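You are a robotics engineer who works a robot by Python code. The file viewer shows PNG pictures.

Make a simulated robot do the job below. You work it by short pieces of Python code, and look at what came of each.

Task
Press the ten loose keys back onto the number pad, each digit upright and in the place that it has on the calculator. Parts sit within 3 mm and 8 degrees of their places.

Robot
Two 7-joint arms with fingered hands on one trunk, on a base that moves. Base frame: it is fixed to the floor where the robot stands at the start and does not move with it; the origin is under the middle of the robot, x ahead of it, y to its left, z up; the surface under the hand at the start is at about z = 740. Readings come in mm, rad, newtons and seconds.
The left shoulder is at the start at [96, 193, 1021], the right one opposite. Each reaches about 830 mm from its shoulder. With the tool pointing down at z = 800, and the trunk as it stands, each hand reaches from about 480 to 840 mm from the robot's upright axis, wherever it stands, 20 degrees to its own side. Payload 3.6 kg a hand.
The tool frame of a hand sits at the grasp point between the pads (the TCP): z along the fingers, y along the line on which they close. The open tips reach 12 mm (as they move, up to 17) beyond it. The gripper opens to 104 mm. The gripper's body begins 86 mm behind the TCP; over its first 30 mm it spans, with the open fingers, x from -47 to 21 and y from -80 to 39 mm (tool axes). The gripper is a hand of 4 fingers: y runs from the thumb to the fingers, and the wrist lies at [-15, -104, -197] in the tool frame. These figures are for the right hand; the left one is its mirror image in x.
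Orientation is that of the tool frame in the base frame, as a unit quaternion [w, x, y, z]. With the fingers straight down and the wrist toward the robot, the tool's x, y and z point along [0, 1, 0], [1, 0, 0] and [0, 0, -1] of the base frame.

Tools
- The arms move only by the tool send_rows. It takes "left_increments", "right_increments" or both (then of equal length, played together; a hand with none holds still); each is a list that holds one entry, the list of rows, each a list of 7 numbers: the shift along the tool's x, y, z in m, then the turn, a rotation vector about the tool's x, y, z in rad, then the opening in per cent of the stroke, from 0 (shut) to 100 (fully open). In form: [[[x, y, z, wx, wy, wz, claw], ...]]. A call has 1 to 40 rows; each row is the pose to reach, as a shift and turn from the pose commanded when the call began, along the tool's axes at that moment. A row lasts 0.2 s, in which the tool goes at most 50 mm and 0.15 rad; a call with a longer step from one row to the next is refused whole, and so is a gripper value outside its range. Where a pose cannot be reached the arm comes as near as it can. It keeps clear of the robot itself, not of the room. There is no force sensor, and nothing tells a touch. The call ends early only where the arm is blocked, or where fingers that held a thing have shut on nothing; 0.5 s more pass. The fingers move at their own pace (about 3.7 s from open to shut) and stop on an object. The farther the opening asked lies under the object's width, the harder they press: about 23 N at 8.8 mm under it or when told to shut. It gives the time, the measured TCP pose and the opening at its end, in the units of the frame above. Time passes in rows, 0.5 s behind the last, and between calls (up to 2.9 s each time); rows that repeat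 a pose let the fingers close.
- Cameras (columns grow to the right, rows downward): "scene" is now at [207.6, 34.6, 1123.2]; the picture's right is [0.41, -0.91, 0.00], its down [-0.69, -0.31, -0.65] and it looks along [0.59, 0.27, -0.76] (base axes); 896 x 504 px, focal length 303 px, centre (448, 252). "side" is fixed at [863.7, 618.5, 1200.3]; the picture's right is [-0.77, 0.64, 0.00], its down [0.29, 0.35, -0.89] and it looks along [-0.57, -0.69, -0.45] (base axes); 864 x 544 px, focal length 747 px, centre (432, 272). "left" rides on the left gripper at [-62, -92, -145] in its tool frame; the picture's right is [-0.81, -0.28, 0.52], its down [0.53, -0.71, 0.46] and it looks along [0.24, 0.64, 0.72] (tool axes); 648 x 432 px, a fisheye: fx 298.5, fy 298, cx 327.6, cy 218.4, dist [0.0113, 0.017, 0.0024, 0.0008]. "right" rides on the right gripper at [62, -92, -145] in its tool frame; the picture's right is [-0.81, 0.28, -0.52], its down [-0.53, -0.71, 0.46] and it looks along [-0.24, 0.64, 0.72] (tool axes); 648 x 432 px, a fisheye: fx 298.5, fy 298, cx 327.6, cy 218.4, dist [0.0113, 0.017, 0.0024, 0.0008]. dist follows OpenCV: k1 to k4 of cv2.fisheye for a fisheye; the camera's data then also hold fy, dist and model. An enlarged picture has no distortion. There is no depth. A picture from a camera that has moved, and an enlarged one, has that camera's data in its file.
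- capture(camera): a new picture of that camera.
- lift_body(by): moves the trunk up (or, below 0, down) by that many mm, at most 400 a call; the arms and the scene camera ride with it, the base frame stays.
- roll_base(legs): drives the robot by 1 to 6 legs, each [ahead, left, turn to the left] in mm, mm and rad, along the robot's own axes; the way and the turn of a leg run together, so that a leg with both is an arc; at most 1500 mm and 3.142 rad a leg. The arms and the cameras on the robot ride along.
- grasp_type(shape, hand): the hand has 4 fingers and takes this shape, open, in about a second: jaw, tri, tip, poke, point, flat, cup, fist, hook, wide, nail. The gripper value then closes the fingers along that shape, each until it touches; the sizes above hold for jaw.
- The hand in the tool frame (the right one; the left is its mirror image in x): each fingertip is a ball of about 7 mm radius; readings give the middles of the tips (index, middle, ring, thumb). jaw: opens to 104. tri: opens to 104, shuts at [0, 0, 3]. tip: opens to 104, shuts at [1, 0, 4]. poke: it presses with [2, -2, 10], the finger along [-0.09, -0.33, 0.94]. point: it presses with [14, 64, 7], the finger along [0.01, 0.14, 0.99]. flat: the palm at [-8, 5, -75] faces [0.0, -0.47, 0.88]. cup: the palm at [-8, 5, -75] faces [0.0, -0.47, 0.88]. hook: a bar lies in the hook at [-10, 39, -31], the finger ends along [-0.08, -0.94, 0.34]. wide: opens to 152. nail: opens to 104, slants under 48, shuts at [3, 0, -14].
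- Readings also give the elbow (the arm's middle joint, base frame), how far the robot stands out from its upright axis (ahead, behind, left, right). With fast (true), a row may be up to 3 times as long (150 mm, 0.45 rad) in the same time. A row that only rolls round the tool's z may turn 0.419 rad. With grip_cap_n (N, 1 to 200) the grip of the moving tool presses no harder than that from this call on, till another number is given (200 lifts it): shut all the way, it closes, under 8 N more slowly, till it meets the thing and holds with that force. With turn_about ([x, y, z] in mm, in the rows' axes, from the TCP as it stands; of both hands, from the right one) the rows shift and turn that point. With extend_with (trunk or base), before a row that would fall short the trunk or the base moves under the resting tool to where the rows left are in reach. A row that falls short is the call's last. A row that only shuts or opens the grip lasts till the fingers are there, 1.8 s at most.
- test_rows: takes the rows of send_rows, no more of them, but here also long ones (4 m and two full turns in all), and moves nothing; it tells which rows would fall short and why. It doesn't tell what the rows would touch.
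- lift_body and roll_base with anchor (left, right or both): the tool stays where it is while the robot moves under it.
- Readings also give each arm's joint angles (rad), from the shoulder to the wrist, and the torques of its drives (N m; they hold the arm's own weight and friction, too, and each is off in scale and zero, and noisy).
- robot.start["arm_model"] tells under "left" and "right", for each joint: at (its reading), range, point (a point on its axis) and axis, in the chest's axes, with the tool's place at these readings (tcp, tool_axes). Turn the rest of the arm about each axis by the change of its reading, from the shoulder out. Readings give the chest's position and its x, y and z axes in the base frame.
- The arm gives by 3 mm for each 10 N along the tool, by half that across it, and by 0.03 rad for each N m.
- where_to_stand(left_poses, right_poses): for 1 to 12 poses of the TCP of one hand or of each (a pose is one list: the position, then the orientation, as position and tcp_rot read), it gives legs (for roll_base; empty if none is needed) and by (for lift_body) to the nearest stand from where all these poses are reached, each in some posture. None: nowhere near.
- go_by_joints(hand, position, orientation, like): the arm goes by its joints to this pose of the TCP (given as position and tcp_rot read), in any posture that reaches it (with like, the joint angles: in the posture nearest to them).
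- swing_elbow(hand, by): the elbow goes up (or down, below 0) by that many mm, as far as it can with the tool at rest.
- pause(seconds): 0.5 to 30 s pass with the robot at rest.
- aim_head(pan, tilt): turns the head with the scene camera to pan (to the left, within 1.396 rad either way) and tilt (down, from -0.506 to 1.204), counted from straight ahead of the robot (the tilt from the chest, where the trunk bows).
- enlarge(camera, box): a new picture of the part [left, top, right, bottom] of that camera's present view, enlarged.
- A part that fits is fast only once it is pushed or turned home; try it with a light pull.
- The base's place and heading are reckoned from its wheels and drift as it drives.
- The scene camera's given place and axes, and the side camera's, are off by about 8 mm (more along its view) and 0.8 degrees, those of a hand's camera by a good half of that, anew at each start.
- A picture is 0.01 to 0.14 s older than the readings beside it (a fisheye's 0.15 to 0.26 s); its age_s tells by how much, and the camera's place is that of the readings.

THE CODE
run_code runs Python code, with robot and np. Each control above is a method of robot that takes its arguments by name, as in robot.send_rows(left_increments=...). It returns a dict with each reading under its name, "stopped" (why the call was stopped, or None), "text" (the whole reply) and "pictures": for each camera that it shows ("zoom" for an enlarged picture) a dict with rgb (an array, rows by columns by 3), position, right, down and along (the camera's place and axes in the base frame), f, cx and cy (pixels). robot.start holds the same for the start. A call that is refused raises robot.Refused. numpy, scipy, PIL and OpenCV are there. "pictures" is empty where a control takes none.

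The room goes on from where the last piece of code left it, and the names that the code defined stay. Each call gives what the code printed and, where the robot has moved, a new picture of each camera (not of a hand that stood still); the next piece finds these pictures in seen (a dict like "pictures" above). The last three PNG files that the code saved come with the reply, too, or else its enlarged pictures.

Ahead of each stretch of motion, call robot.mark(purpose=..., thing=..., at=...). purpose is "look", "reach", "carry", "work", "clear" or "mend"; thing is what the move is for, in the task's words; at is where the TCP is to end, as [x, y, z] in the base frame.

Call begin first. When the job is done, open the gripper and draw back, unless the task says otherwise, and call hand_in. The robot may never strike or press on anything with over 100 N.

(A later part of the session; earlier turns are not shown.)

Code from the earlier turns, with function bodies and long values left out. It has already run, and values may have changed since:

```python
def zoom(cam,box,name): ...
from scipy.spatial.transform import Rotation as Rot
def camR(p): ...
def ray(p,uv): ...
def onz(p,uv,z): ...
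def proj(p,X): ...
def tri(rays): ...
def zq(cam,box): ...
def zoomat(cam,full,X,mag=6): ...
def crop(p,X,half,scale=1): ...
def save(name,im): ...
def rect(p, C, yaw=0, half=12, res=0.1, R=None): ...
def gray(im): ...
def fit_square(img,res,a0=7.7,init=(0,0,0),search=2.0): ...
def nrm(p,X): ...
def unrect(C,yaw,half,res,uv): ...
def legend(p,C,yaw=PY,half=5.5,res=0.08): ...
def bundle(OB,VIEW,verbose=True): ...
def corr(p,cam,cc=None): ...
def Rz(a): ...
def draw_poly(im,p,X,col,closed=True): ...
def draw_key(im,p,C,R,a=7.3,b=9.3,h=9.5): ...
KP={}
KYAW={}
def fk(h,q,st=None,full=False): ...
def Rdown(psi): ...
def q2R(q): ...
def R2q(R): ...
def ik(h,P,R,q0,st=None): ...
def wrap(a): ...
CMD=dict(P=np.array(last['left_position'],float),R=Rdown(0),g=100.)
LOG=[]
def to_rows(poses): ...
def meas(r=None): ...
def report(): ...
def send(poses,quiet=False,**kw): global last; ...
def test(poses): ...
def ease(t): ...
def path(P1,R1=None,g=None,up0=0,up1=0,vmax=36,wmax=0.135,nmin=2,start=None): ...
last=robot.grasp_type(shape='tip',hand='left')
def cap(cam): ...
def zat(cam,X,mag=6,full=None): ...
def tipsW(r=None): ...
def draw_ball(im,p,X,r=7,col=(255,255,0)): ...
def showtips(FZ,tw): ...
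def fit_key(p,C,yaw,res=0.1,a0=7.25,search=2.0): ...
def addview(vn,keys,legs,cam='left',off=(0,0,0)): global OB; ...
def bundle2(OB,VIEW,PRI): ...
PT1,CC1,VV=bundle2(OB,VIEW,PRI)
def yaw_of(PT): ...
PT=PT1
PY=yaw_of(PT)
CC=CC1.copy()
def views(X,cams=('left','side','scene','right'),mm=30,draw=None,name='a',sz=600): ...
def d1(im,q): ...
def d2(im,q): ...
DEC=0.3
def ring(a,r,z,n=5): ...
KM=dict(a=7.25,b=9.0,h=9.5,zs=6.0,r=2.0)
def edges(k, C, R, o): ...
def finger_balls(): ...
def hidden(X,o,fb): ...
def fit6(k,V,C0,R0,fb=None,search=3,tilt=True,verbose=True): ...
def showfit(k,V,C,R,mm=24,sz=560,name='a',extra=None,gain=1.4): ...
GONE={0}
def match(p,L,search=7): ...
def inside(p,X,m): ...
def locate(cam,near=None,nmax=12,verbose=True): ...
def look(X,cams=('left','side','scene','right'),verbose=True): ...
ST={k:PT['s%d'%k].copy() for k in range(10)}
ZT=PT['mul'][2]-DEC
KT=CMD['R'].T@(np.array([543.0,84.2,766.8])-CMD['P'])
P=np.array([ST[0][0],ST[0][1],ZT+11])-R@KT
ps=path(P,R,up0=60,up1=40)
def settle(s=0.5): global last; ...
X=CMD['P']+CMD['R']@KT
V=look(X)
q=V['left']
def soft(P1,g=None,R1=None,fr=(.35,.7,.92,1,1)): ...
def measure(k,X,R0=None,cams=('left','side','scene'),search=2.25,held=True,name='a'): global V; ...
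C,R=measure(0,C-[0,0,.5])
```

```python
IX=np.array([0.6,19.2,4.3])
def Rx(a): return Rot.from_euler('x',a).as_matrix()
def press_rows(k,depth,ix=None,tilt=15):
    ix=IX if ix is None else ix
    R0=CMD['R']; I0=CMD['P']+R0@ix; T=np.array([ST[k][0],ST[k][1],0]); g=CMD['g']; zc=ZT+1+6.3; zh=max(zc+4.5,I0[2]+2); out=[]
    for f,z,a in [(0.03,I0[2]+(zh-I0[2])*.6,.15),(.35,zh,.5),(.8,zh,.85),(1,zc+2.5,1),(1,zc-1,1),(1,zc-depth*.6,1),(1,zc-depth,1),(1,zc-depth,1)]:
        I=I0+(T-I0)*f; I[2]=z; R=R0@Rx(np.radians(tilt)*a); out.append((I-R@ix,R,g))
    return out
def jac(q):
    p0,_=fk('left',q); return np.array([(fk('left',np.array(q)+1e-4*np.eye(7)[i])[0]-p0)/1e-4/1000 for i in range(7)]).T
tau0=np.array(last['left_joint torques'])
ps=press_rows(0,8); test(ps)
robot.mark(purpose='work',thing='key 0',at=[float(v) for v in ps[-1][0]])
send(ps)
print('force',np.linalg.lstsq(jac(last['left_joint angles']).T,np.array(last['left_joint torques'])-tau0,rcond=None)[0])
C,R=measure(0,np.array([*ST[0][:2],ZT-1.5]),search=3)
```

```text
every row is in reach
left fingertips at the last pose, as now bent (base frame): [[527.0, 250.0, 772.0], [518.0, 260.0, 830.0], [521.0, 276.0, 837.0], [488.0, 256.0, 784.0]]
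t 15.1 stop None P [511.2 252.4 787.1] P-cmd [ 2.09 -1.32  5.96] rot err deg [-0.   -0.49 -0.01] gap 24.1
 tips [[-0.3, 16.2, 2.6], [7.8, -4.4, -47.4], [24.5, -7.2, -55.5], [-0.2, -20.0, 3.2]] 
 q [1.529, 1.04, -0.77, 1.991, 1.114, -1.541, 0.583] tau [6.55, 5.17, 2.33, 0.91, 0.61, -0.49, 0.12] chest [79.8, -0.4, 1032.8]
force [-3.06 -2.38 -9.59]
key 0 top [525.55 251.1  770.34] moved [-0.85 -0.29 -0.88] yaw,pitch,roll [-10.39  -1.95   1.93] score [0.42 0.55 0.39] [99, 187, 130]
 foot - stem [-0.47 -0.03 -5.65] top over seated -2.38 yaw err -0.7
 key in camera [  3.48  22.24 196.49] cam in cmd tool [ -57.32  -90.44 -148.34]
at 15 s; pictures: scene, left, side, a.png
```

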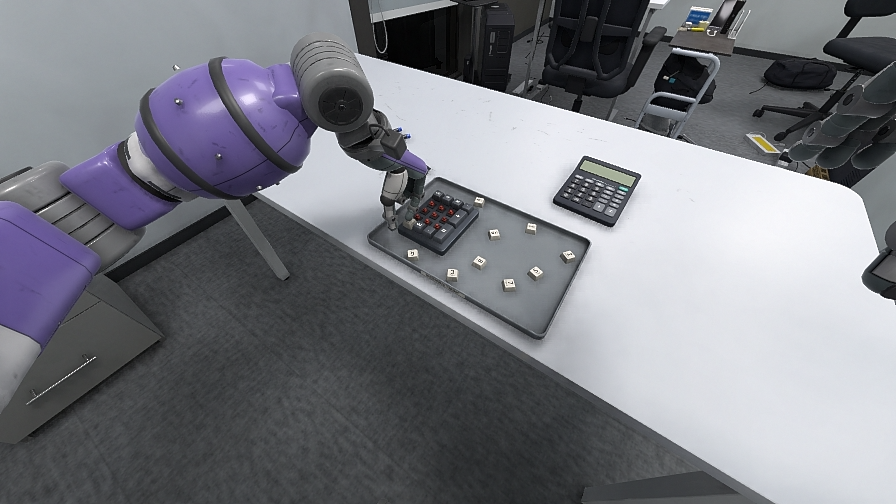

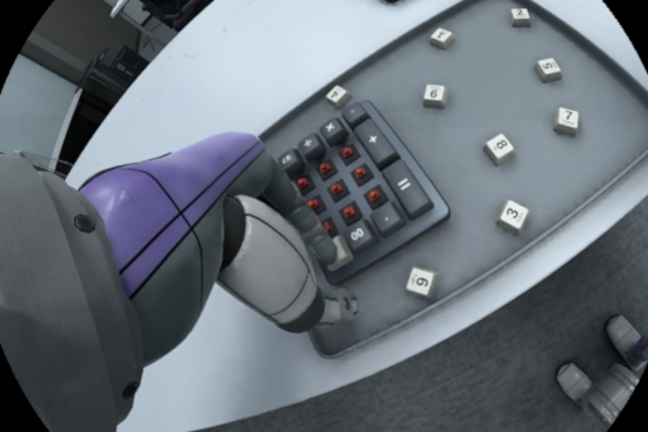

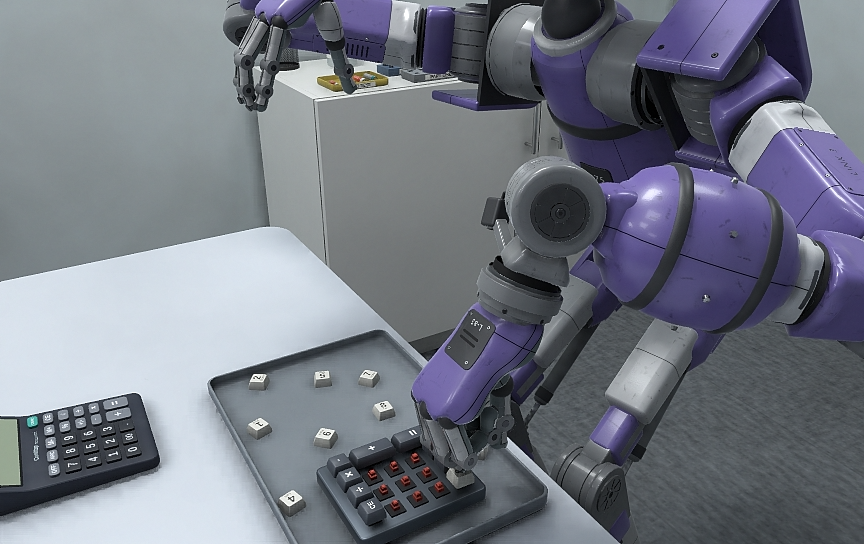

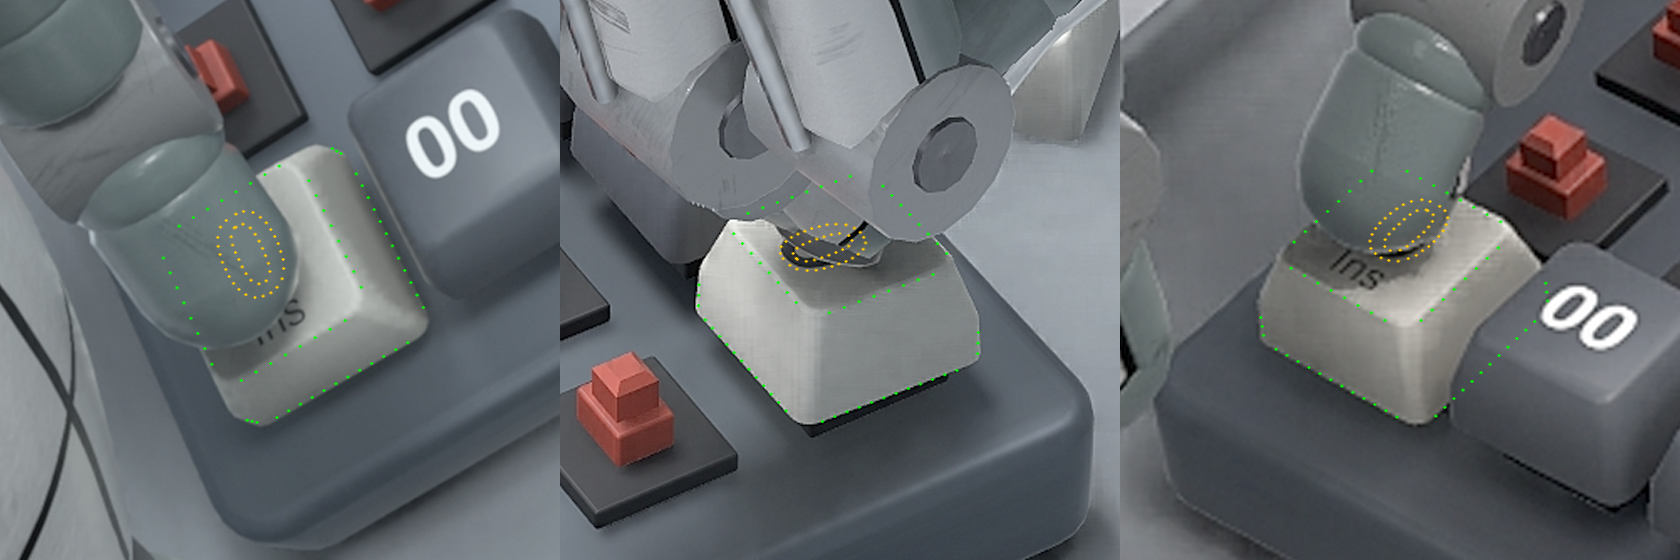

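```python
def force(t0=None):
    t0=tau0 if t0 is None else t0
    return np.linalg.lstsq(jac(last['left_joint angles']).T,np.array(last['left_joint torques'])-t0,rcond=None)[0]
fw=np.array([np.cos(PY),np.sin(PY),0])
send(soft(CMD['P']+[0,0,-4]+1.5*fw,fr=(.5,1,1)))
print('force',force())
C,R=measure(0,C-[0,0,.5])
```

```text
t 16.2 stop None P [512.9 251.7 785.7] P-cmd [ 2.31 -1.77  8.56] rot err deg [-0.01 -0.81  0.14] gap 21.7
 tips [[-0.5, 15.2, 3.0], [7.8, -4.4, -47.4], [24.5, -7.2, -55.5], [-0.2, -20.0, 3.2]] 
 q [1.525, 1.037, -0.77, 1.986, 1.108, -1.534, 0.579] tau [4.27, 4.81, 0.34, 0.2, 0.73, -0.73, 0.1] chest [78.4, -0.7, 1032.9]
force [ -2.38  -2.52 -15.61]
key 0 top [525.55 251.05 770.31] moved [-0.   -0.05  0.47] yaw,pitch,roll [-10.45  -1.52   1.89] score [0.37 0.57 0.39] [92, 164, 116]
 foot - stem [-0.55 -0.08 -5.68] top over seated -2.41 yaw err -0.8
 key in camera [  4.16  23.67 194.47] cam in cmd tool [ -57.25  -91.47 -150.52]
at 16 s; pictures: scene, side, a.png
```

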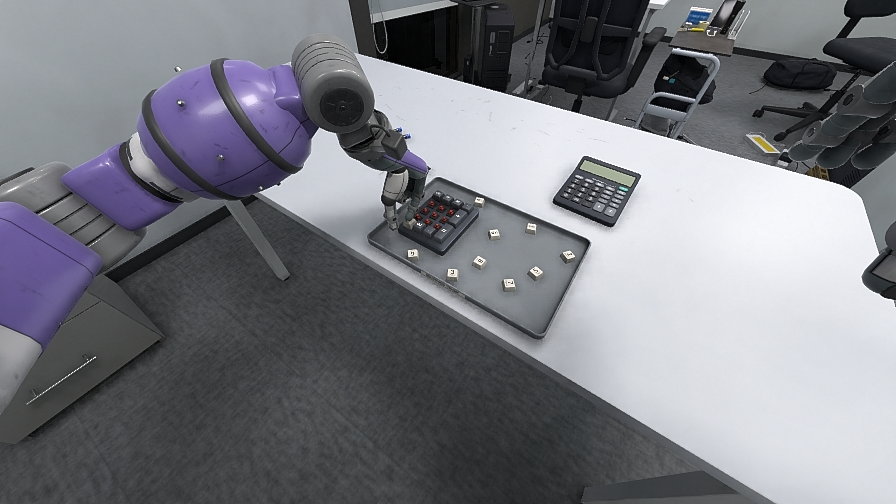

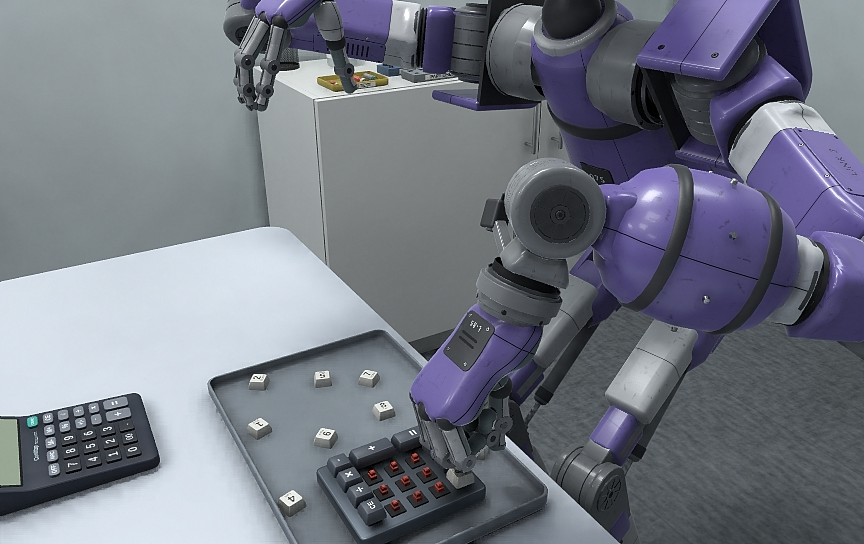

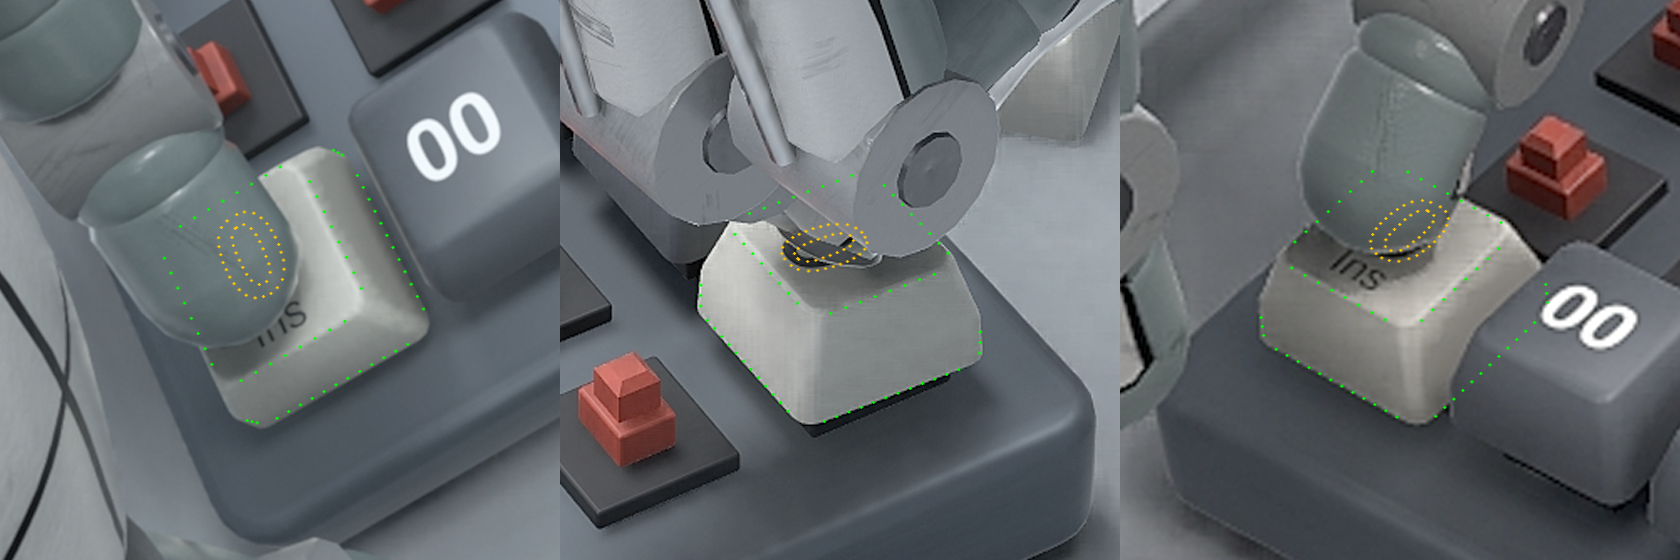

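```python
robot.mark(purpose='clear',thing='key 0',at=[float(v) for v in CMD['P']+[0,0,24]])
send(soft(CMD['P']+[0,0,24],fr=(.2,.55,.85,1,1)))
print('force',force())
C,R=measure(0,np.array([*ST[0][:2],ZT]))
```

```text
t 17.5 stop None P [510.3 252.3 800.7] P-cmd [-0.29 -1.17 -0.44] rot err deg [0.06 0.16 0.07] gap 23.9
 tips [[-0.3, 20.3, 4.3], [7.8, -4.4, -47.4], [24.5, -7.2, -55.5], [-0.2, -20.0, 3.2]] 
 q [1.562, 1.03, -0.756, 1.986, 1.141, -1.588, 0.579] tau [12.75, 5.8, 6.24, 0.71, -0.24, 0.33, 0.16] chest [79.7, -0.0, 1032.7]
force [ 1.34 -1.27  1.48]
key 0 top [525.9  251.46 772.68] moved [-0.49  0.07 -0.04] yaw,pitch,roll [-9.52 -0.83  0.02] score [0.52 0.79 0.66] [160, 216, 216]
 foot - stem [-0.36  0.06 -3.32] top over seated -0.04 yaw err 0.1
 key in camera [  7.25  25.44 207.26] cam in cmd tool [ -58.01  -89.06 -143.31]
at 18 s; pictures: scene, left, side, a.png
```

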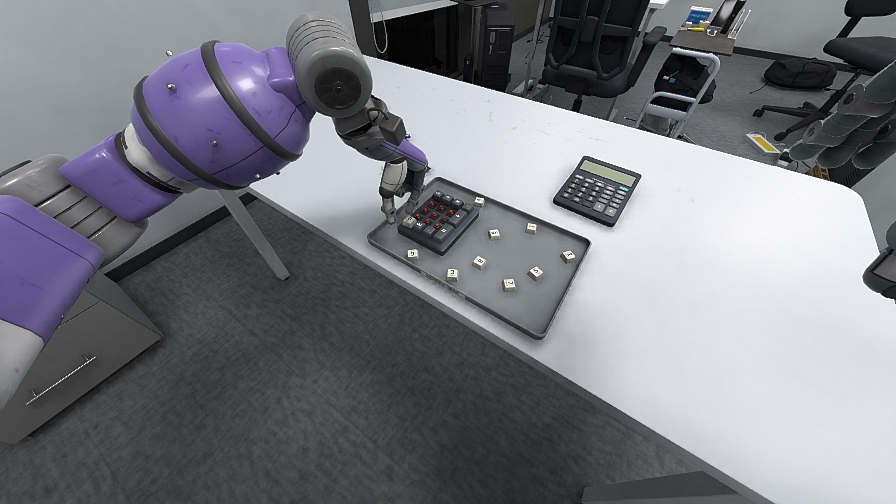

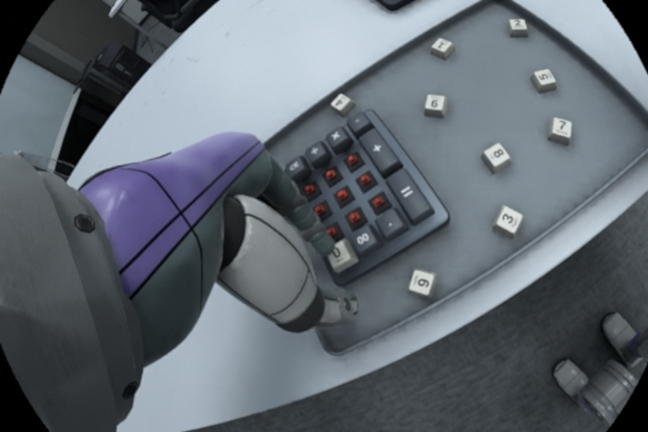

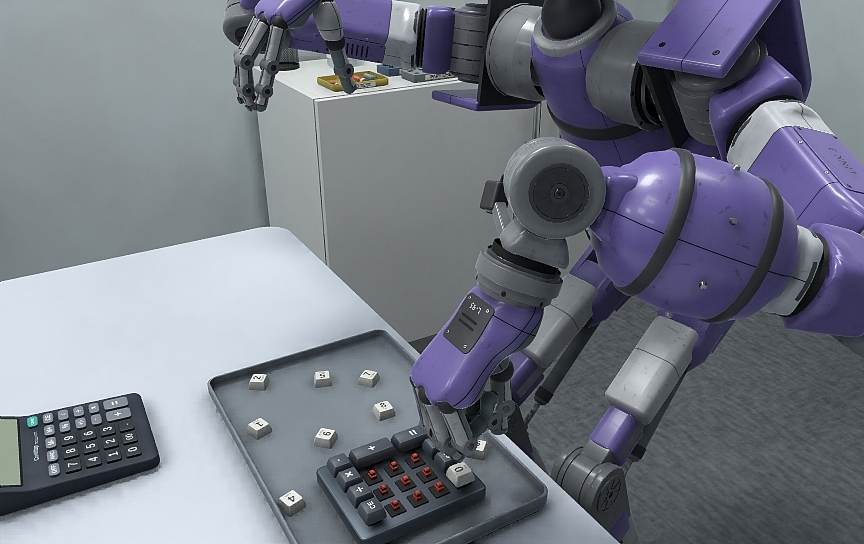

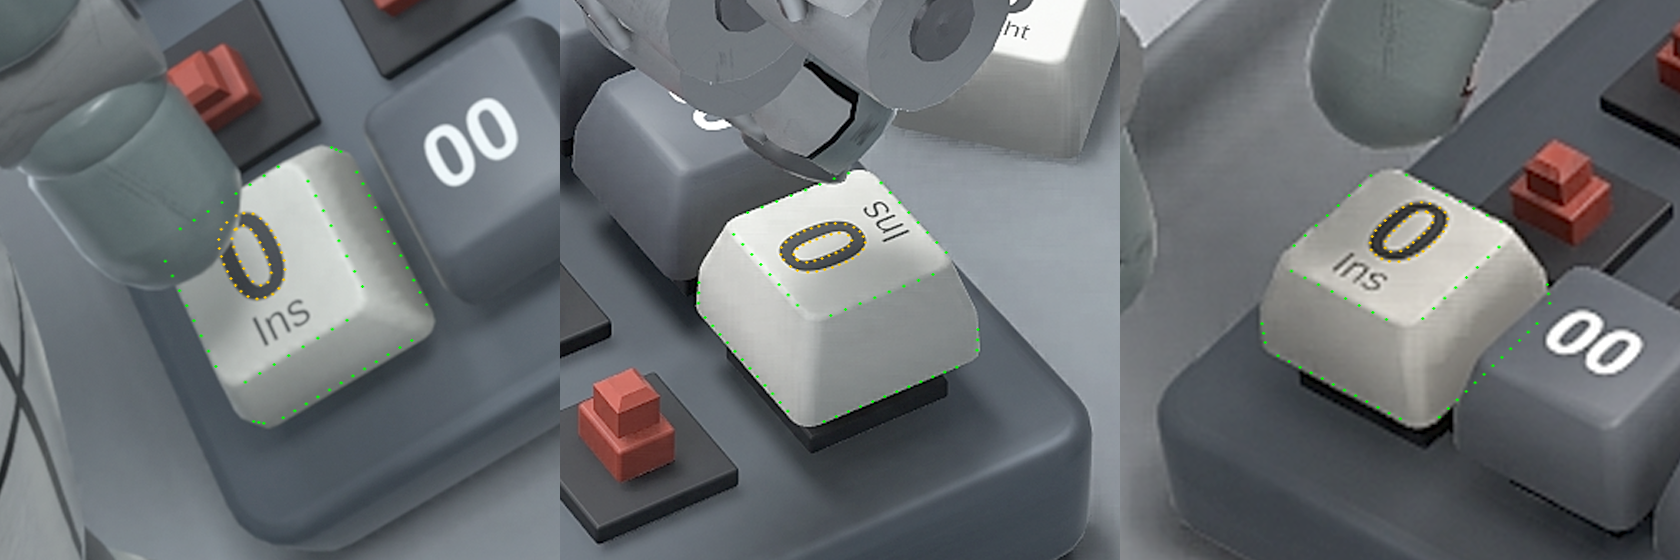

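```python
KC=np.array([4.7,33.3,180.1])   # top of a held key, in the hand camera
KT=Rdown(PY).T@(np.array([526.38,251.72,773.92])-np.array([526.66,250.74,779.0])); print(KT)
PLACE={5:-90,6:0,4:0,8:90,2:-90,7:0,1:-90,9:-90,3:-90}
def pickyaw(k): return PY+np.radians(PLACE[k])-wrap(PY-KYAW[k])
def ypath(P1,psi1,g=None,up0=30,up1=40,vmax=40,wmax=0.145,tail=True):
    P0,R0,g0=CMD['P'],CMD['R'],CMD['g']; g=g0 if g is None else g; P1=np.array(P1,float)
    psi0=CMD['psi']; tl=Rot.from_matrix(Rdown(psi0).T@R0).as_rotvec()
    for n in range(6,40):
        out=[]
        for i in range(1,n+1):
            t=i/n; s=.45*ease(t)+.55*t; A=P0+[0,0,up0]; B=P1+[0,0,up1]
            P=(1-s)**3*P0+3*s*(1-s)**2*A+3*s*s*(1-s)*B+s**3*P1
            w=np.minimum(1,np.minimum(np.arange(n)*.45+.1,np.arange(n)[::-1]*.45+.05)); u=w[:i].sum()/w.sum()
            out.append((P,Rdown(psi0+(psi1-psi0)*u)@Rot.from_rotvec(tl*(1-u)).as_matrix(),g))
        al=[(P0,R0,g0)]+out
        if max(np.linalg.norm(a[0]-b[0]) for a,b in zip(al,out))<=vmax and max(Rot.from_matrix(a[1].T@b[1]).magnitude() for a,b in zip(al,out))<=wmax: break
    if tail: out=out[:-1]+[(P1+[0,0,.4],out[-1][1],g),out[-1]]
    return out
CMD['psi']=PY
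def check_grasp(k,sink):
    global V
    V=look(KP[k],('left',),verbose=True); q=V['left']
    C,R=fit6(k,V,KP[k],Rz(KYAW[k]),finger_balls(),search=0,tilt=False,verbose=False)
    held=q['position']+camR(q)@KC; err=held-(KP[k]-[0,0,sink]); print('hand off by',err,'tool',CMD['R'].T@err,'cam in cmd tool',CMD['R'].T@(q['position']-CMD['P']))
    V['side']=corr(zat('side',KP[k]),'side'); showfit(k,V,KP[k],Rz(KYAW[k]),mm=34)
    return err
def reach(k,sink=0.4,up0=25,up1=60,g=24):
    psi=pickyaw(k); P=KP[k]-[0,0,sink]-Rdown(psi)@KT
    ps=ypath(P,psi,g,up0,up1); print('rows',len(ps),'yaw',np.degrees(psi)); 
    r=robot.test_rows(left_increments=[[[float(v) for v in r] for r in to_rows(ps)]])
    assert 'every row is in reach' in r['text'],r['text']
    robot.mark(purpose='reach',thing='key %d'%k,at=[float(v) for v in P])
    send(ps); CMD['psi']=psi
    return check_grasp(k,sink)
err=reach(5)
```

```text
[ 0.92 -0.44  5.08]
rows 12 yaw -29.256430207376535
t 20.1 stop None P [525.2  27.2 758.3] P-cmd [ 0.73 -0.65  0.68] rot err deg [ 0.    0.   -0.07] gap 25.2
 tips [[-0.3, 20.3, 4.3], [7.8, -4.4, -47.4], [24.5, -7.2, -55.5], [-0.2, -20.0, 3.2]] 
 q [1.557, 0.569, -1.012, 2.039, 0.719, -1.431, 0.672] tau [13.76, 1.19, 5.69, 2.05, -0.48, 0.55, 0.22] chest [80.3, 0.9, 1032.4]
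  left [5, 7, 2, 8, 9, 'plus', 'mul'] err mm med/max 0.06 0.12 [ 1.17 -0.67 -2.79] [ 0.07 -0.05  0.  ]
hand off by [-0.33 -1.75  0.81] tool [-1.69  0.57 -0.81] cam in cmd tool [ -58.96  -89.42 -144.6 ]
at 20 s; pictures: scene, left, side, a.png
```

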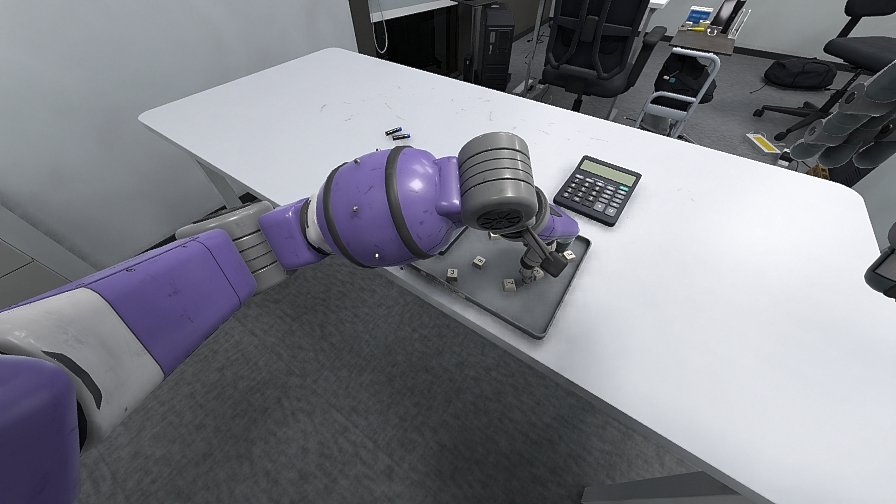

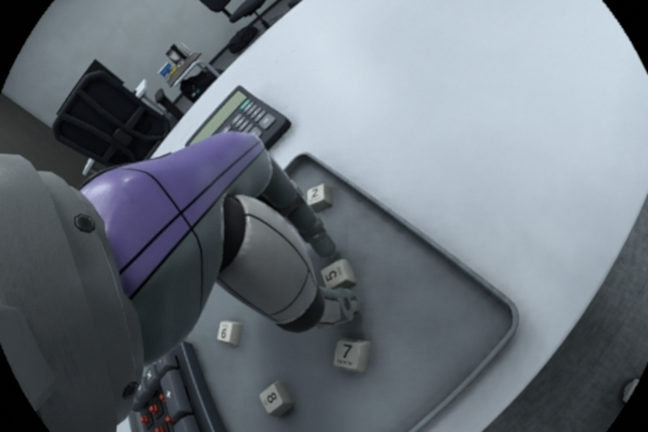

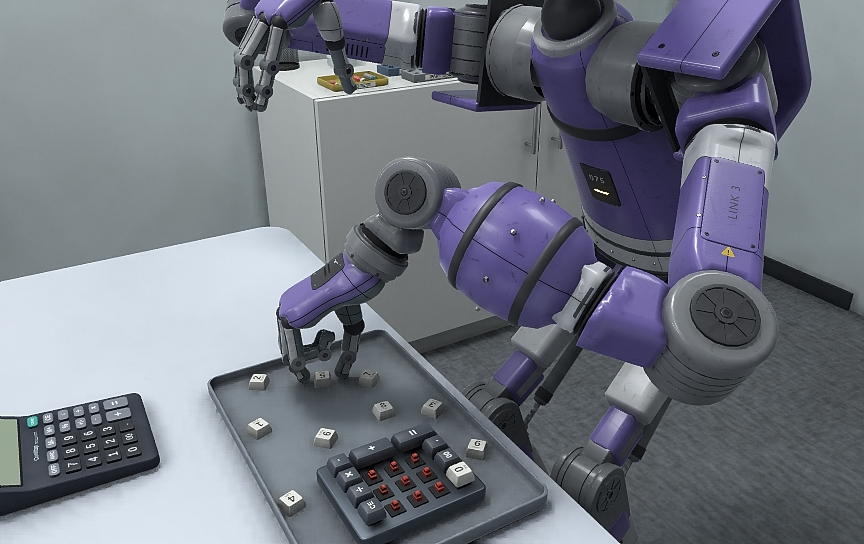

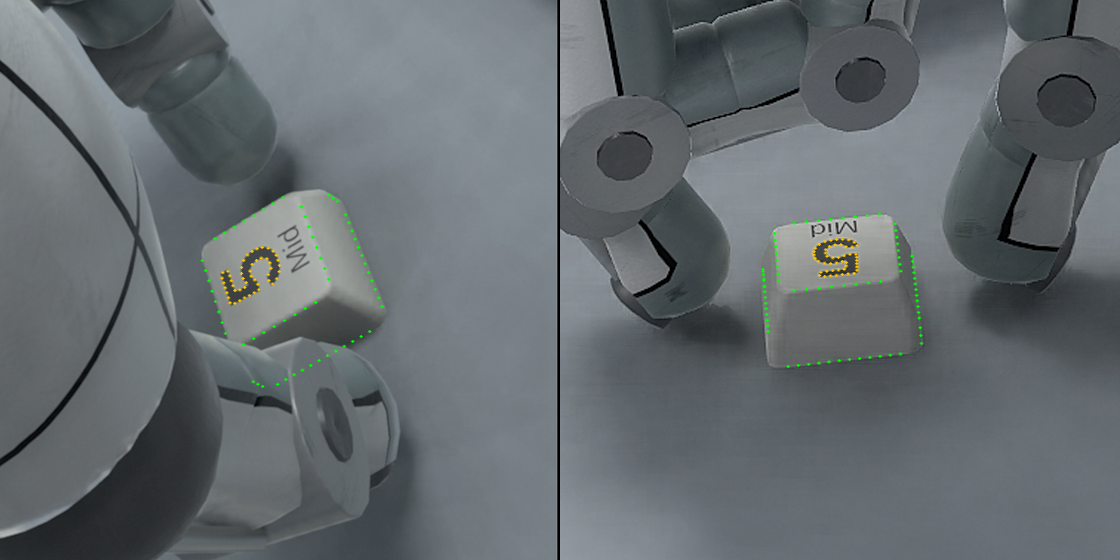

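```python
def grip(k,dP=(0,0,0),cap_n=8):
    P=CMD['P']+np.array(dP); GONE.add(k)
    send([(P,CMD['R'],0)]*(2 if np.any(dP) else 1),grip_cap_n=cap_n)
grip(5,[0.2,1.3,-0.5])
V=look(KP[5],('left','side'),verbose=False); C,R=fit6(5,V,KP[5],Rz(KYAW[5]),finger_balls(),search=1.5); showfit(5,V,C,R)
q=V['left']; print(' key in camera',camR(q).T@(C-q['position']),'cam in cmd tool',CMD['R'].T@(q['position']-CMD['P']))
```

```text
t 21.0 stop None P [523.9  28.4 757.5] P-cmd [-0.77 -0.75  0.38] rot err deg [-0.2  -0.12  0.02] gap 6.5
 tips [[-0.7, 13.8, 5.1], [7.8, -4.4, -47.4], [24.5, -7.2, -55.5], [0.1, -13.8, 4.1]] 
 q [1.553, 0.576, -1.009, 2.042, 0.721, -1.428, 0.668] tau [14.01, 1.41, 5.5, 1.97, -0.24, 0.24, 0.17] chest [80.1, 0.9, 1032.5]
key 5 top [523.57  29.28 752.84] moved [-0.97  0.41 -0.1 ] yaw,pitch,roll [61.25  0.52 -0.51] score [0.43 0.65] [86, 199]
 key in camera [  4.01  33.3  177.79] cam in cmd tool [ -58.4   -89.31 -142.62]
at 21 s; pictures: scene, left, side, a.png
```

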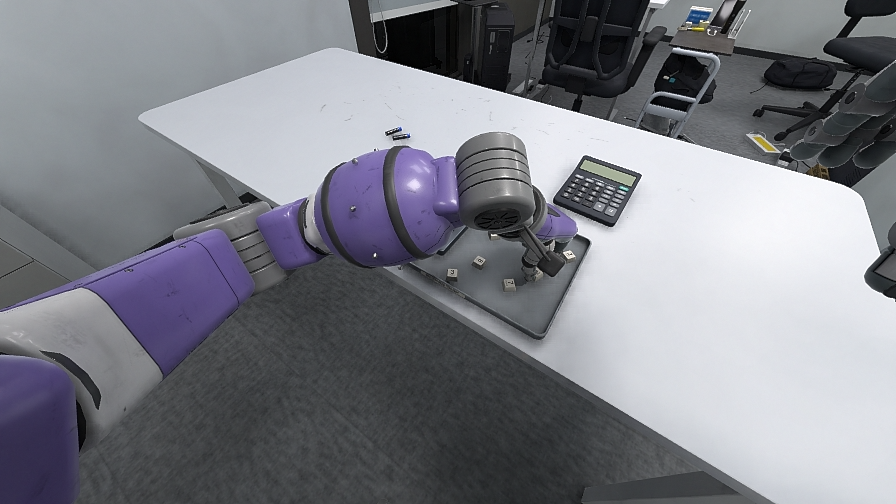

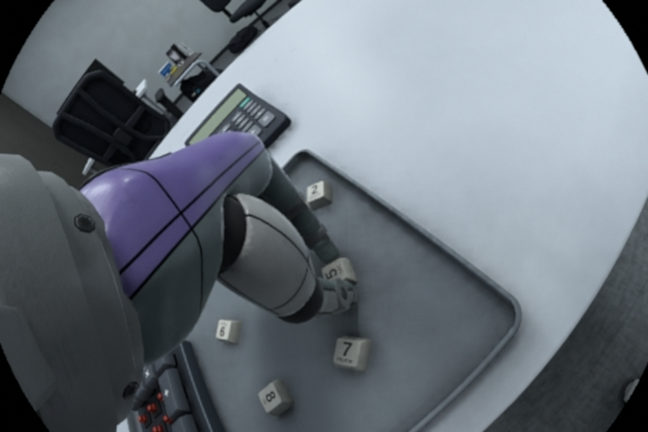

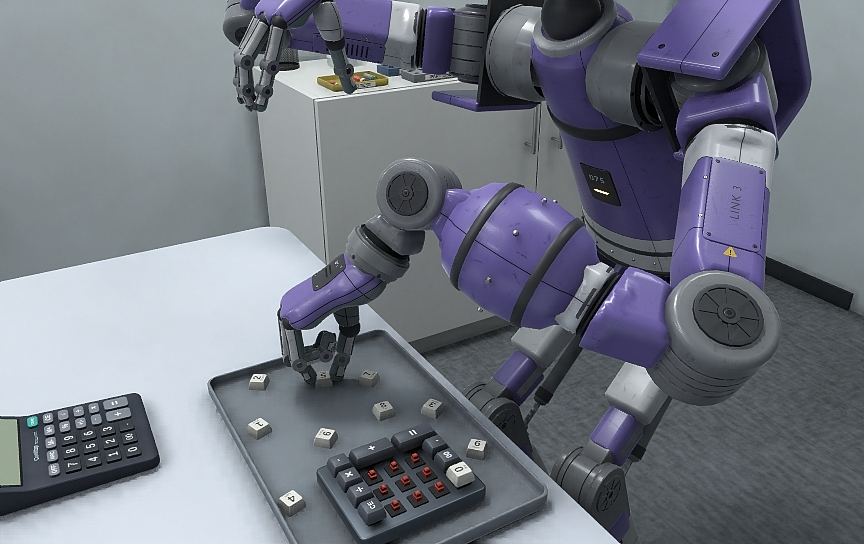

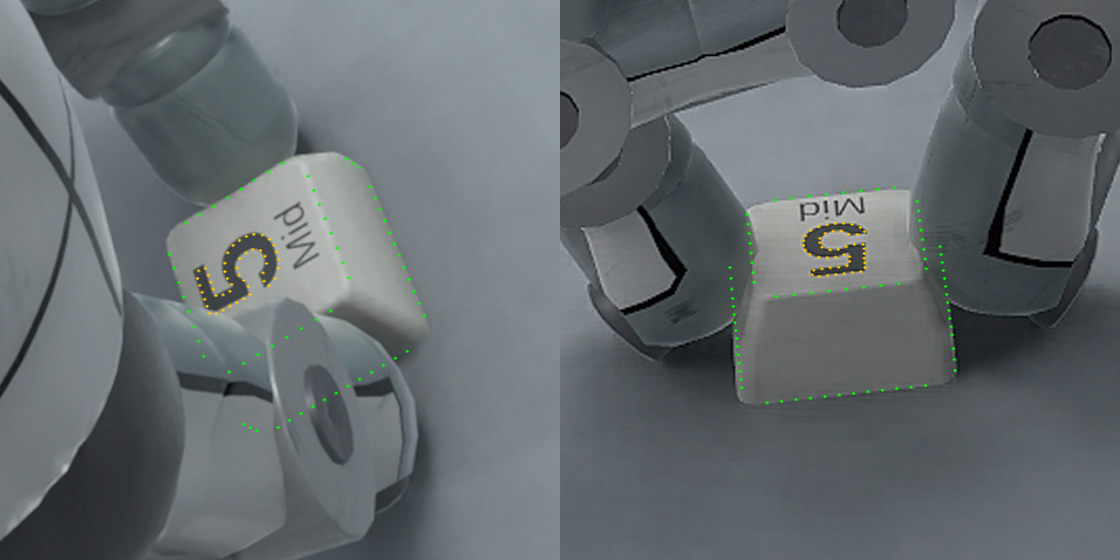

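```python
settle()
def inhand(k,cams=('left','side')):
    global V
    V=look(KP[k],cams,verbose=False); C,R=fit6(k,V,KP[k],Rz(KYAW[k]),finger_balls(),search=1.5); showfit(k,V,C,R)
    q=V['left']; print(' key in camera',camR(q).T@(C-q['position']),'cam in cmd tool',CMD['R'].T@(q['position']-CMD['P']),'key in cmd tool',CMD['R'].T@(C-CMD['P']))
    return C,R
C,R=inhand(5)
```

```text
t 21.5 stop None P [523.8  28.5 757. ] P-cmd [-0.87 -0.65 -0.12] rot err deg [-0.1  -0.06  0.02] gap 12.9
 tips [[-1.0, 11.8, 4.0], [7.3, -2.8, -50.9], [25.2, -7.5, -59.2], [-0.5, -11.8, 3.0]] 
 q [1.553, 0.576, -1.011, 2.04, 0.719, -1.428, 0.668] tau [13.66, 1.43, 5.62, 1.96, -0.36, 0.43, 0.19] chest [80.2, 0.9, 1032.4]
key 5 top [523.35  29.05 752.87] moved [-1.19  0.18 -0.06] yaw,pitch,roll [61.09 -0.01 -2.25] score [0.25 0.65] [49, 186]
 key in camera [  4.29  33.02 177.51] cam in cmd tool [ -58.54  -89.34 -142.36] key in cmd tool [-0.74 -1.11  4.24]
at 21 s; pictures: scene, left, side, a.png
```

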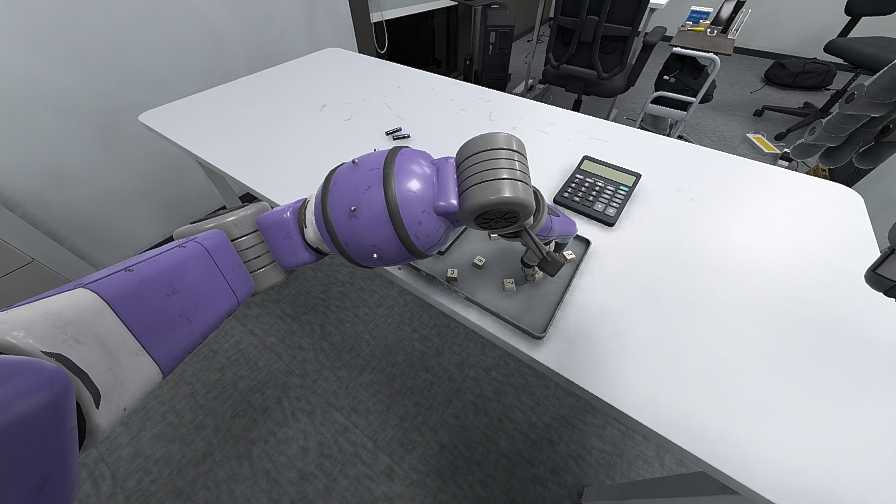

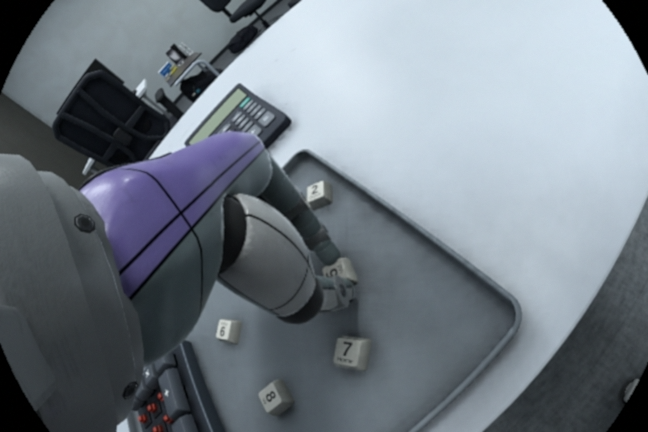

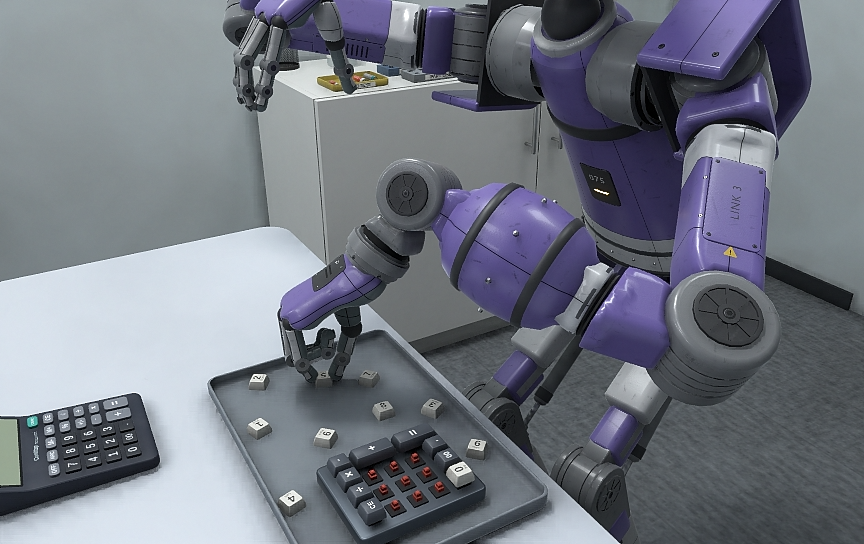

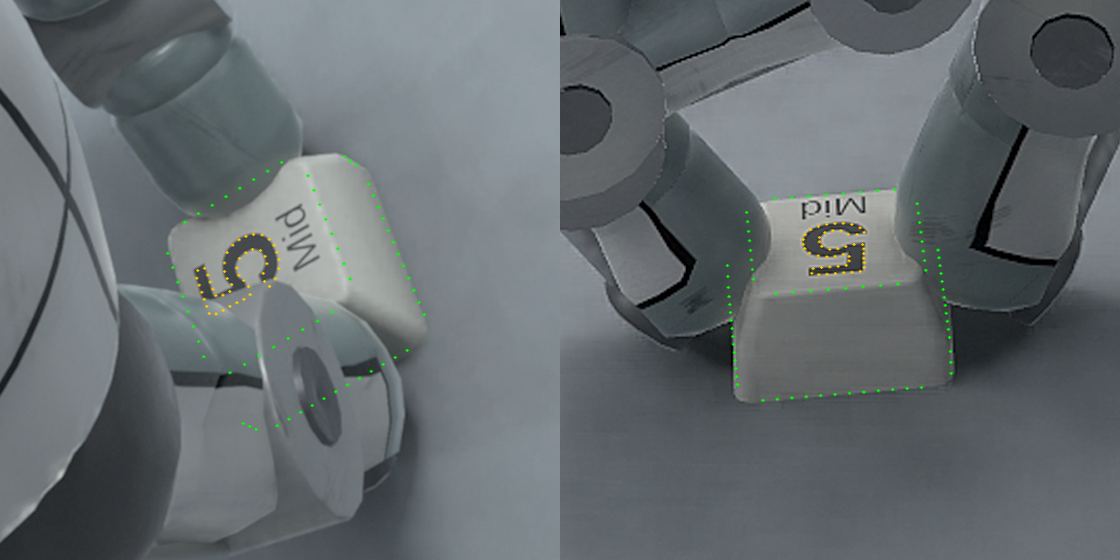

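```python
RC=CMD['R'].T@camR(V['left']); CAMT=np.array([-56.9,-89.6,-144.15])
def carry(k,C,hover=10,up0=65,up1=45):
    q=V['left']; kc=camR(q).T@(C-q['position']); kt=KT+RC@(kc-KC); psi=PY+np.radians(PLACE[k])
    X=np.array([*ST[k][:2],ZT+hover]); P=X-Rdown(psi)@kt
    ps=ypath(P,psi,0,up0,up1); ps.append(ps[-1]); print('rows',len(ps),'kt',kt)
    r=robot.test_rows(left_increments=[[[float(v) for v in r] for r in to_rows(ps)]])
    assert 'every row is in reach' in r['text'],r['text']
    robot.mark(purpose='carry',thing='key %d'%k,at=[float(v) for v in P-[0,0,hover-1]])
    send(ps); CMD['psi']=psi
    return measure(k,X,search=3)
C,R=carry(5,C)
```

```text
rows 14 kt [ 0.47 -1.78  2.85]
t 23.0 stop stopped in row 6 (left hand): the held thing left the tool; the commanded pose is now the measured one P [540.1 101.3 809.5] P-cmd [ -23.52 -120.5    23.93] rot err deg [-0.12  0.01 40.97] gap 0.0
 tips [[-1.5, 5.3, 4.0], [9.6, -3.9, -46.9], [24.4, -7.3, -55.6], [-0.3, -6.4, 2.8]] 
 q [1.66, 0.777, -0.878, 1.876, 1.339, -1.297, -0.113] tau [15.26, 2.5, 6.09, 0.93, 0.02, 0.49, 0.23] chest [80.2, 0.9, 1032.8]
t: 23.0
left_position: [540.1, 101.3, 809.5]
left_tcp_rot: [0.001, 0.963, 0.27, 0.0]
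left_finger_gap: 0.0
left_shape: tip
left_fingertips: [[-1.5, 5.3, 4.0], [9.6, -3.9, -46.9], [24.4, -7.3, -55.6], [-0.3, -6.4, 2.8]]
left_joint angles: [1.66, 0.777, -0.878, 1.876, 1.339, -1.297, -0.113]
left_joint torques: [15.26, 2.5, 6.09, 0.93, 0.02, 0.49, 0.23]
left_elbow: [310.1, 394.4, 913.7]
right_position: [435.4, -116.4, 1013.7]
right_tcp_rot: [0.001, 0.707, 0.707, -0.001]
right_finger_gap: 103.5
right_shape: jaw
right_fingertips: [[6.2, 57.9, 2.5], [-11.4, 58.8, 3.8], [-27.9, 58.9, 0.4], [0.0, -59.3, 2.3]]
right_joint angles: [2.344, 0.728, -0.939, 2.26, 1.431, -2.011, 1.379]
right_joint torques: [11.9, -0.22, 4.94, -2.91, -0.61, 0.1, -0.11]
right_elbow: [339.5, -384.4, 1068.5]
left joints allow a turn about the tool's z of: [2.793, -2.967]
trunk travel left (down, up): [-248.0, 288.0]
robot x, y, heading: [1.0, -1.8, -0.001]
stands out: [596.0, 292.0, 473.0, 457.0]
chest position: [80.2, 0.9, 1032.8]
chest axes: [[0.8, 0.0, -0.6], [0.0, 1.0, 0.0], [0.6, 0.0, 0.8]]
head pan, tilt: [0.422, 0.86]
stopped in row 6 (left hand): the held thing left the tool; the commanded pose is now the measured one
Traceback (most recent call last):
  File "code33", line 12, in <module>
    C,R=carry(5,C)
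        ~~~~~^^^^^
  File "code33", line 10, in carry
    send(ps); CMD['psi']=psi
    ~~~~^^^^
  File "code13", line 20, in send
    if last['stopped']: print(last['text']); raise RuntimeError('stopped')
                                             ^^^^^^^^^^^^^^^^^^^^^^^^^^^^^
RuntimeError: stopped
at 23 s; pictures: scene, left, side
```

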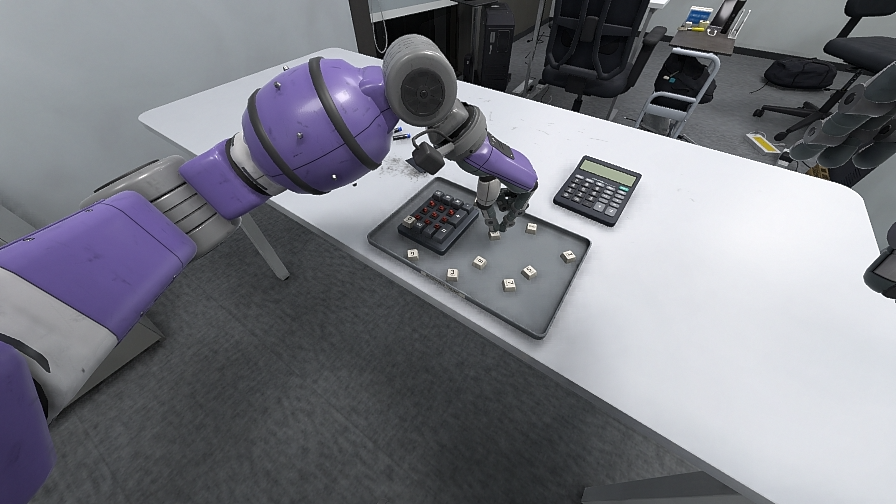

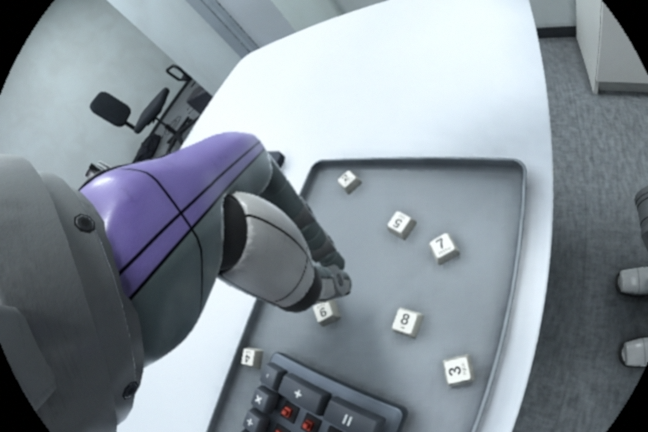

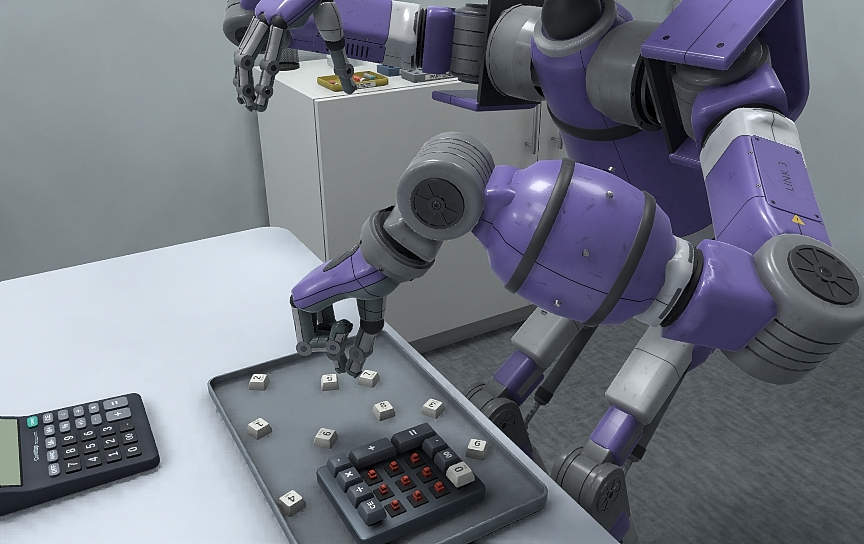

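```python
P,R=meas(); CMD['P'],CMD['R']=P,R; CMD['psi']=np.arctan2(R[1,1],R[0,1]); print(np.degrees(CMD['psi']))
X=onz(corr(cap('scene'),'scene'),(529.5,270),KP[5][2]); print(X)
V=look(X,('side','scene','right','left'))
best=max((fit_key(V['scene'],X,KYAW[5]+np.radians(a),search=3) for a in(-24,-16,-8,0,8,16)),key=lambda r:r[3]); print(best[0],np.degrees(best[1]),best[2:])
for c in V:
    r=fit_key(V[c],best[0],best[1]+.01); print(c,r[0],np.degrees(r[1]),r[2:])
C,R=fit6(5,V,best[0],Rz(best[1]),None,search=0); showfit(5,V,C,R,gain=1)
for c,l in LOG: print(l['t'],l['left_finger_gap'],l['left_fingertips'], np.array(l['left_position'])-c['P'], fk('left',l['left_joint angles'],l)[0]-c['P'])
```

```text
-58.67575753039443
[522.46  39.32 752.94]
  side [7, 2, 8, 9, 1, 3, 'eq', 'plus', 'dot', 'mul', 4, 6, '00', 'div', 'CE'] err mm med/max 0.06 0.12 [0.1  0.09 0.03] [ 0.01 -0.01 -0.  ]
  scene [7, 2, 8, 1, 3, 'eq', 'plus', 'min', 'dot', 'mul', 6, '00', 'div', 'CE'] err mm med/max 0.04 0.1 [0.03 0.22 0.1 ] [ 0.04 -0.01 -0.01]
  right [7, 2, 8, 1, 3, 'eq', 'dot', 6, '00'] err mm med/max 0.07 0.13 [0.85 0.39 0.04] [ 0.08  0.11 -0.01]
  left [7, 2, 8, 9, 3, 'eq', 'plus', 'min', 'mul', 4, 'div'] err mm med/max 0.05 0.11 [ 0.76 -5.23 -0.45] [-0.57 -0.3  -1.  ]
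[521.86  38.74 752.94] 59.66593047361569 (array([7.23, 7.25]), np.float64(37.94850158691406))
side [522.14  38.98 752.94] 60.22216557941593 (array([7.22, 7.3 ]), np.float64(33.772544860839844))
scene [521.86  38.74 752.94] 60.23506374023623 (array([7.25, 7.25]), np.float64(38.005916595458984))
right [522.01  38.74 752.94] 59.647848017526684 (array([7.37, 7.28]), np.float64(34.426544189453125))
left [521.9   38.75 752.94] 59.695679688482436 (array([7.27, 7.33]), np.float64(33.563560485839844))
key 5 top [521.87  38.87 752.9 ] moved [ 0.01  0.13 -0.04] yaw,pitch,roll [60.46  0.16 -0.46] score [0.54 0.58 0.41 0.48] [246, 222, 222, 246]
4.5 27.4 [[0.6, 22.2, 4.3], [8.9, -4.5, -46.7], [24.8, -8.0, -55.5], [-0.2, -21.9, 3.1]] [-1.54  0.14  0.84] [-0.47 -1.31  0.29]
5.6 24.8 [[-0.4, 19.7, 3.7], [8.9, -4.5, -46.7], [25.5, -6.9, -55.2], [-0.2, -20.8, 3.0]] [-0.89 -0.89  0.22] [-0.66 -0.74  0.27]
7.1 9.3 [[-1.0, 13.5, 3.8], [9.1, -3.8, -53.5], [24.3, -6.8, -60.5], [-0.2, -11.0, 3.8]] [-1.29 -0.69 -0.08] [-0.52 -0.67  1.29]
7.9 9.3 [[-1.0, 13.5, 3.8], [8.8, -2.6, -57.9], [25.0, -4.9, -65.3], [-0.2, -11.0, 3.8]] [ 0.81  0.21 -0.78] [-0.46 -0.56  0.25]
10.1 9.2 [[-1.0, 13.5, 3.8], [7.8, -2.8, -57.4], [25.0, -3.9, -66.4], [-0.2, -11.0, 3.8]] [-0.66 -1.14 -0.2 ] [-0.67 -1.05  0.19]
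11.7 9.2 [[0.6, 12.0, 4.1], [7.8, -2.8, -57.4], [25.0, -3.9, -66.4], [-0.9, -11.0, 2.9]] [-0.46  0.56  0.  ] [-0.06 -0.7   0.61]
13.2 23.7 [[-0.7, 19.6, 3.8], [7.5, -5.3, -48.9], [25.7, -7.0, -56.5], [-0.5, -20.6, 3.2]] [-0.46  0.66  0.2 ] [ 0.04 -0.7   0.61]
15.1 24.1 [[-0.3, 16.2, 2.6], [7.8, -4.4, -47.4], [24.5, -7.2, -55.5], [-0.2, -20.0, 3.2]] [ 2.09 -1.32  5.96] [ 1.73 -0.9   5.66]
16.2 21.7 [[-0.5, 15.2, 3.0], [7.8, -4.4, -47.4], [24.5, -7.2, -55.5], [-0.2, -20.0, 3.2]] [ 2.31 -1.77  8.56] [ 0.83 -1.02  8.29]
17.5 23.9 [[-0.3, 20.3, 4.3], [7.8, -4.4, -47.4], [24.5, -7.2, -55.5], [-0.2, -20.0, 3.2]] [-0.29 -1.17 -0.44] [-0.36 -0.44  0.01]
20.1 25.2 [[-0.3, 20.3, 4.3], [7.8, -4.4, -47.4], [24.5, -7.2, -55.5], [-0.2, -20.0, 3.2]] [ 0.73 -0.65  0.68] [-0.07 -0.62  0.79]
21.0 6.5 [[-0.7, 13.8, 5.1], [7.8, -4.4, -47.4], [24.5, -7.2, -55.5], [0.1, -13.8, 4.1]] [-0.77 -0.75  0.38] [-0.7   0.5   0.72]
23.0 0.0 [[-1.5, 5.3, 4.0], [9.6, -3.9, -46.9], [24.4, -7.3, -55.6], [-0.3, -6.4, 2.8]] [ -23.52 -120.5    23.93] [ -23.73 -119.21   23.95]
at 23 s; pictures: a.png
```

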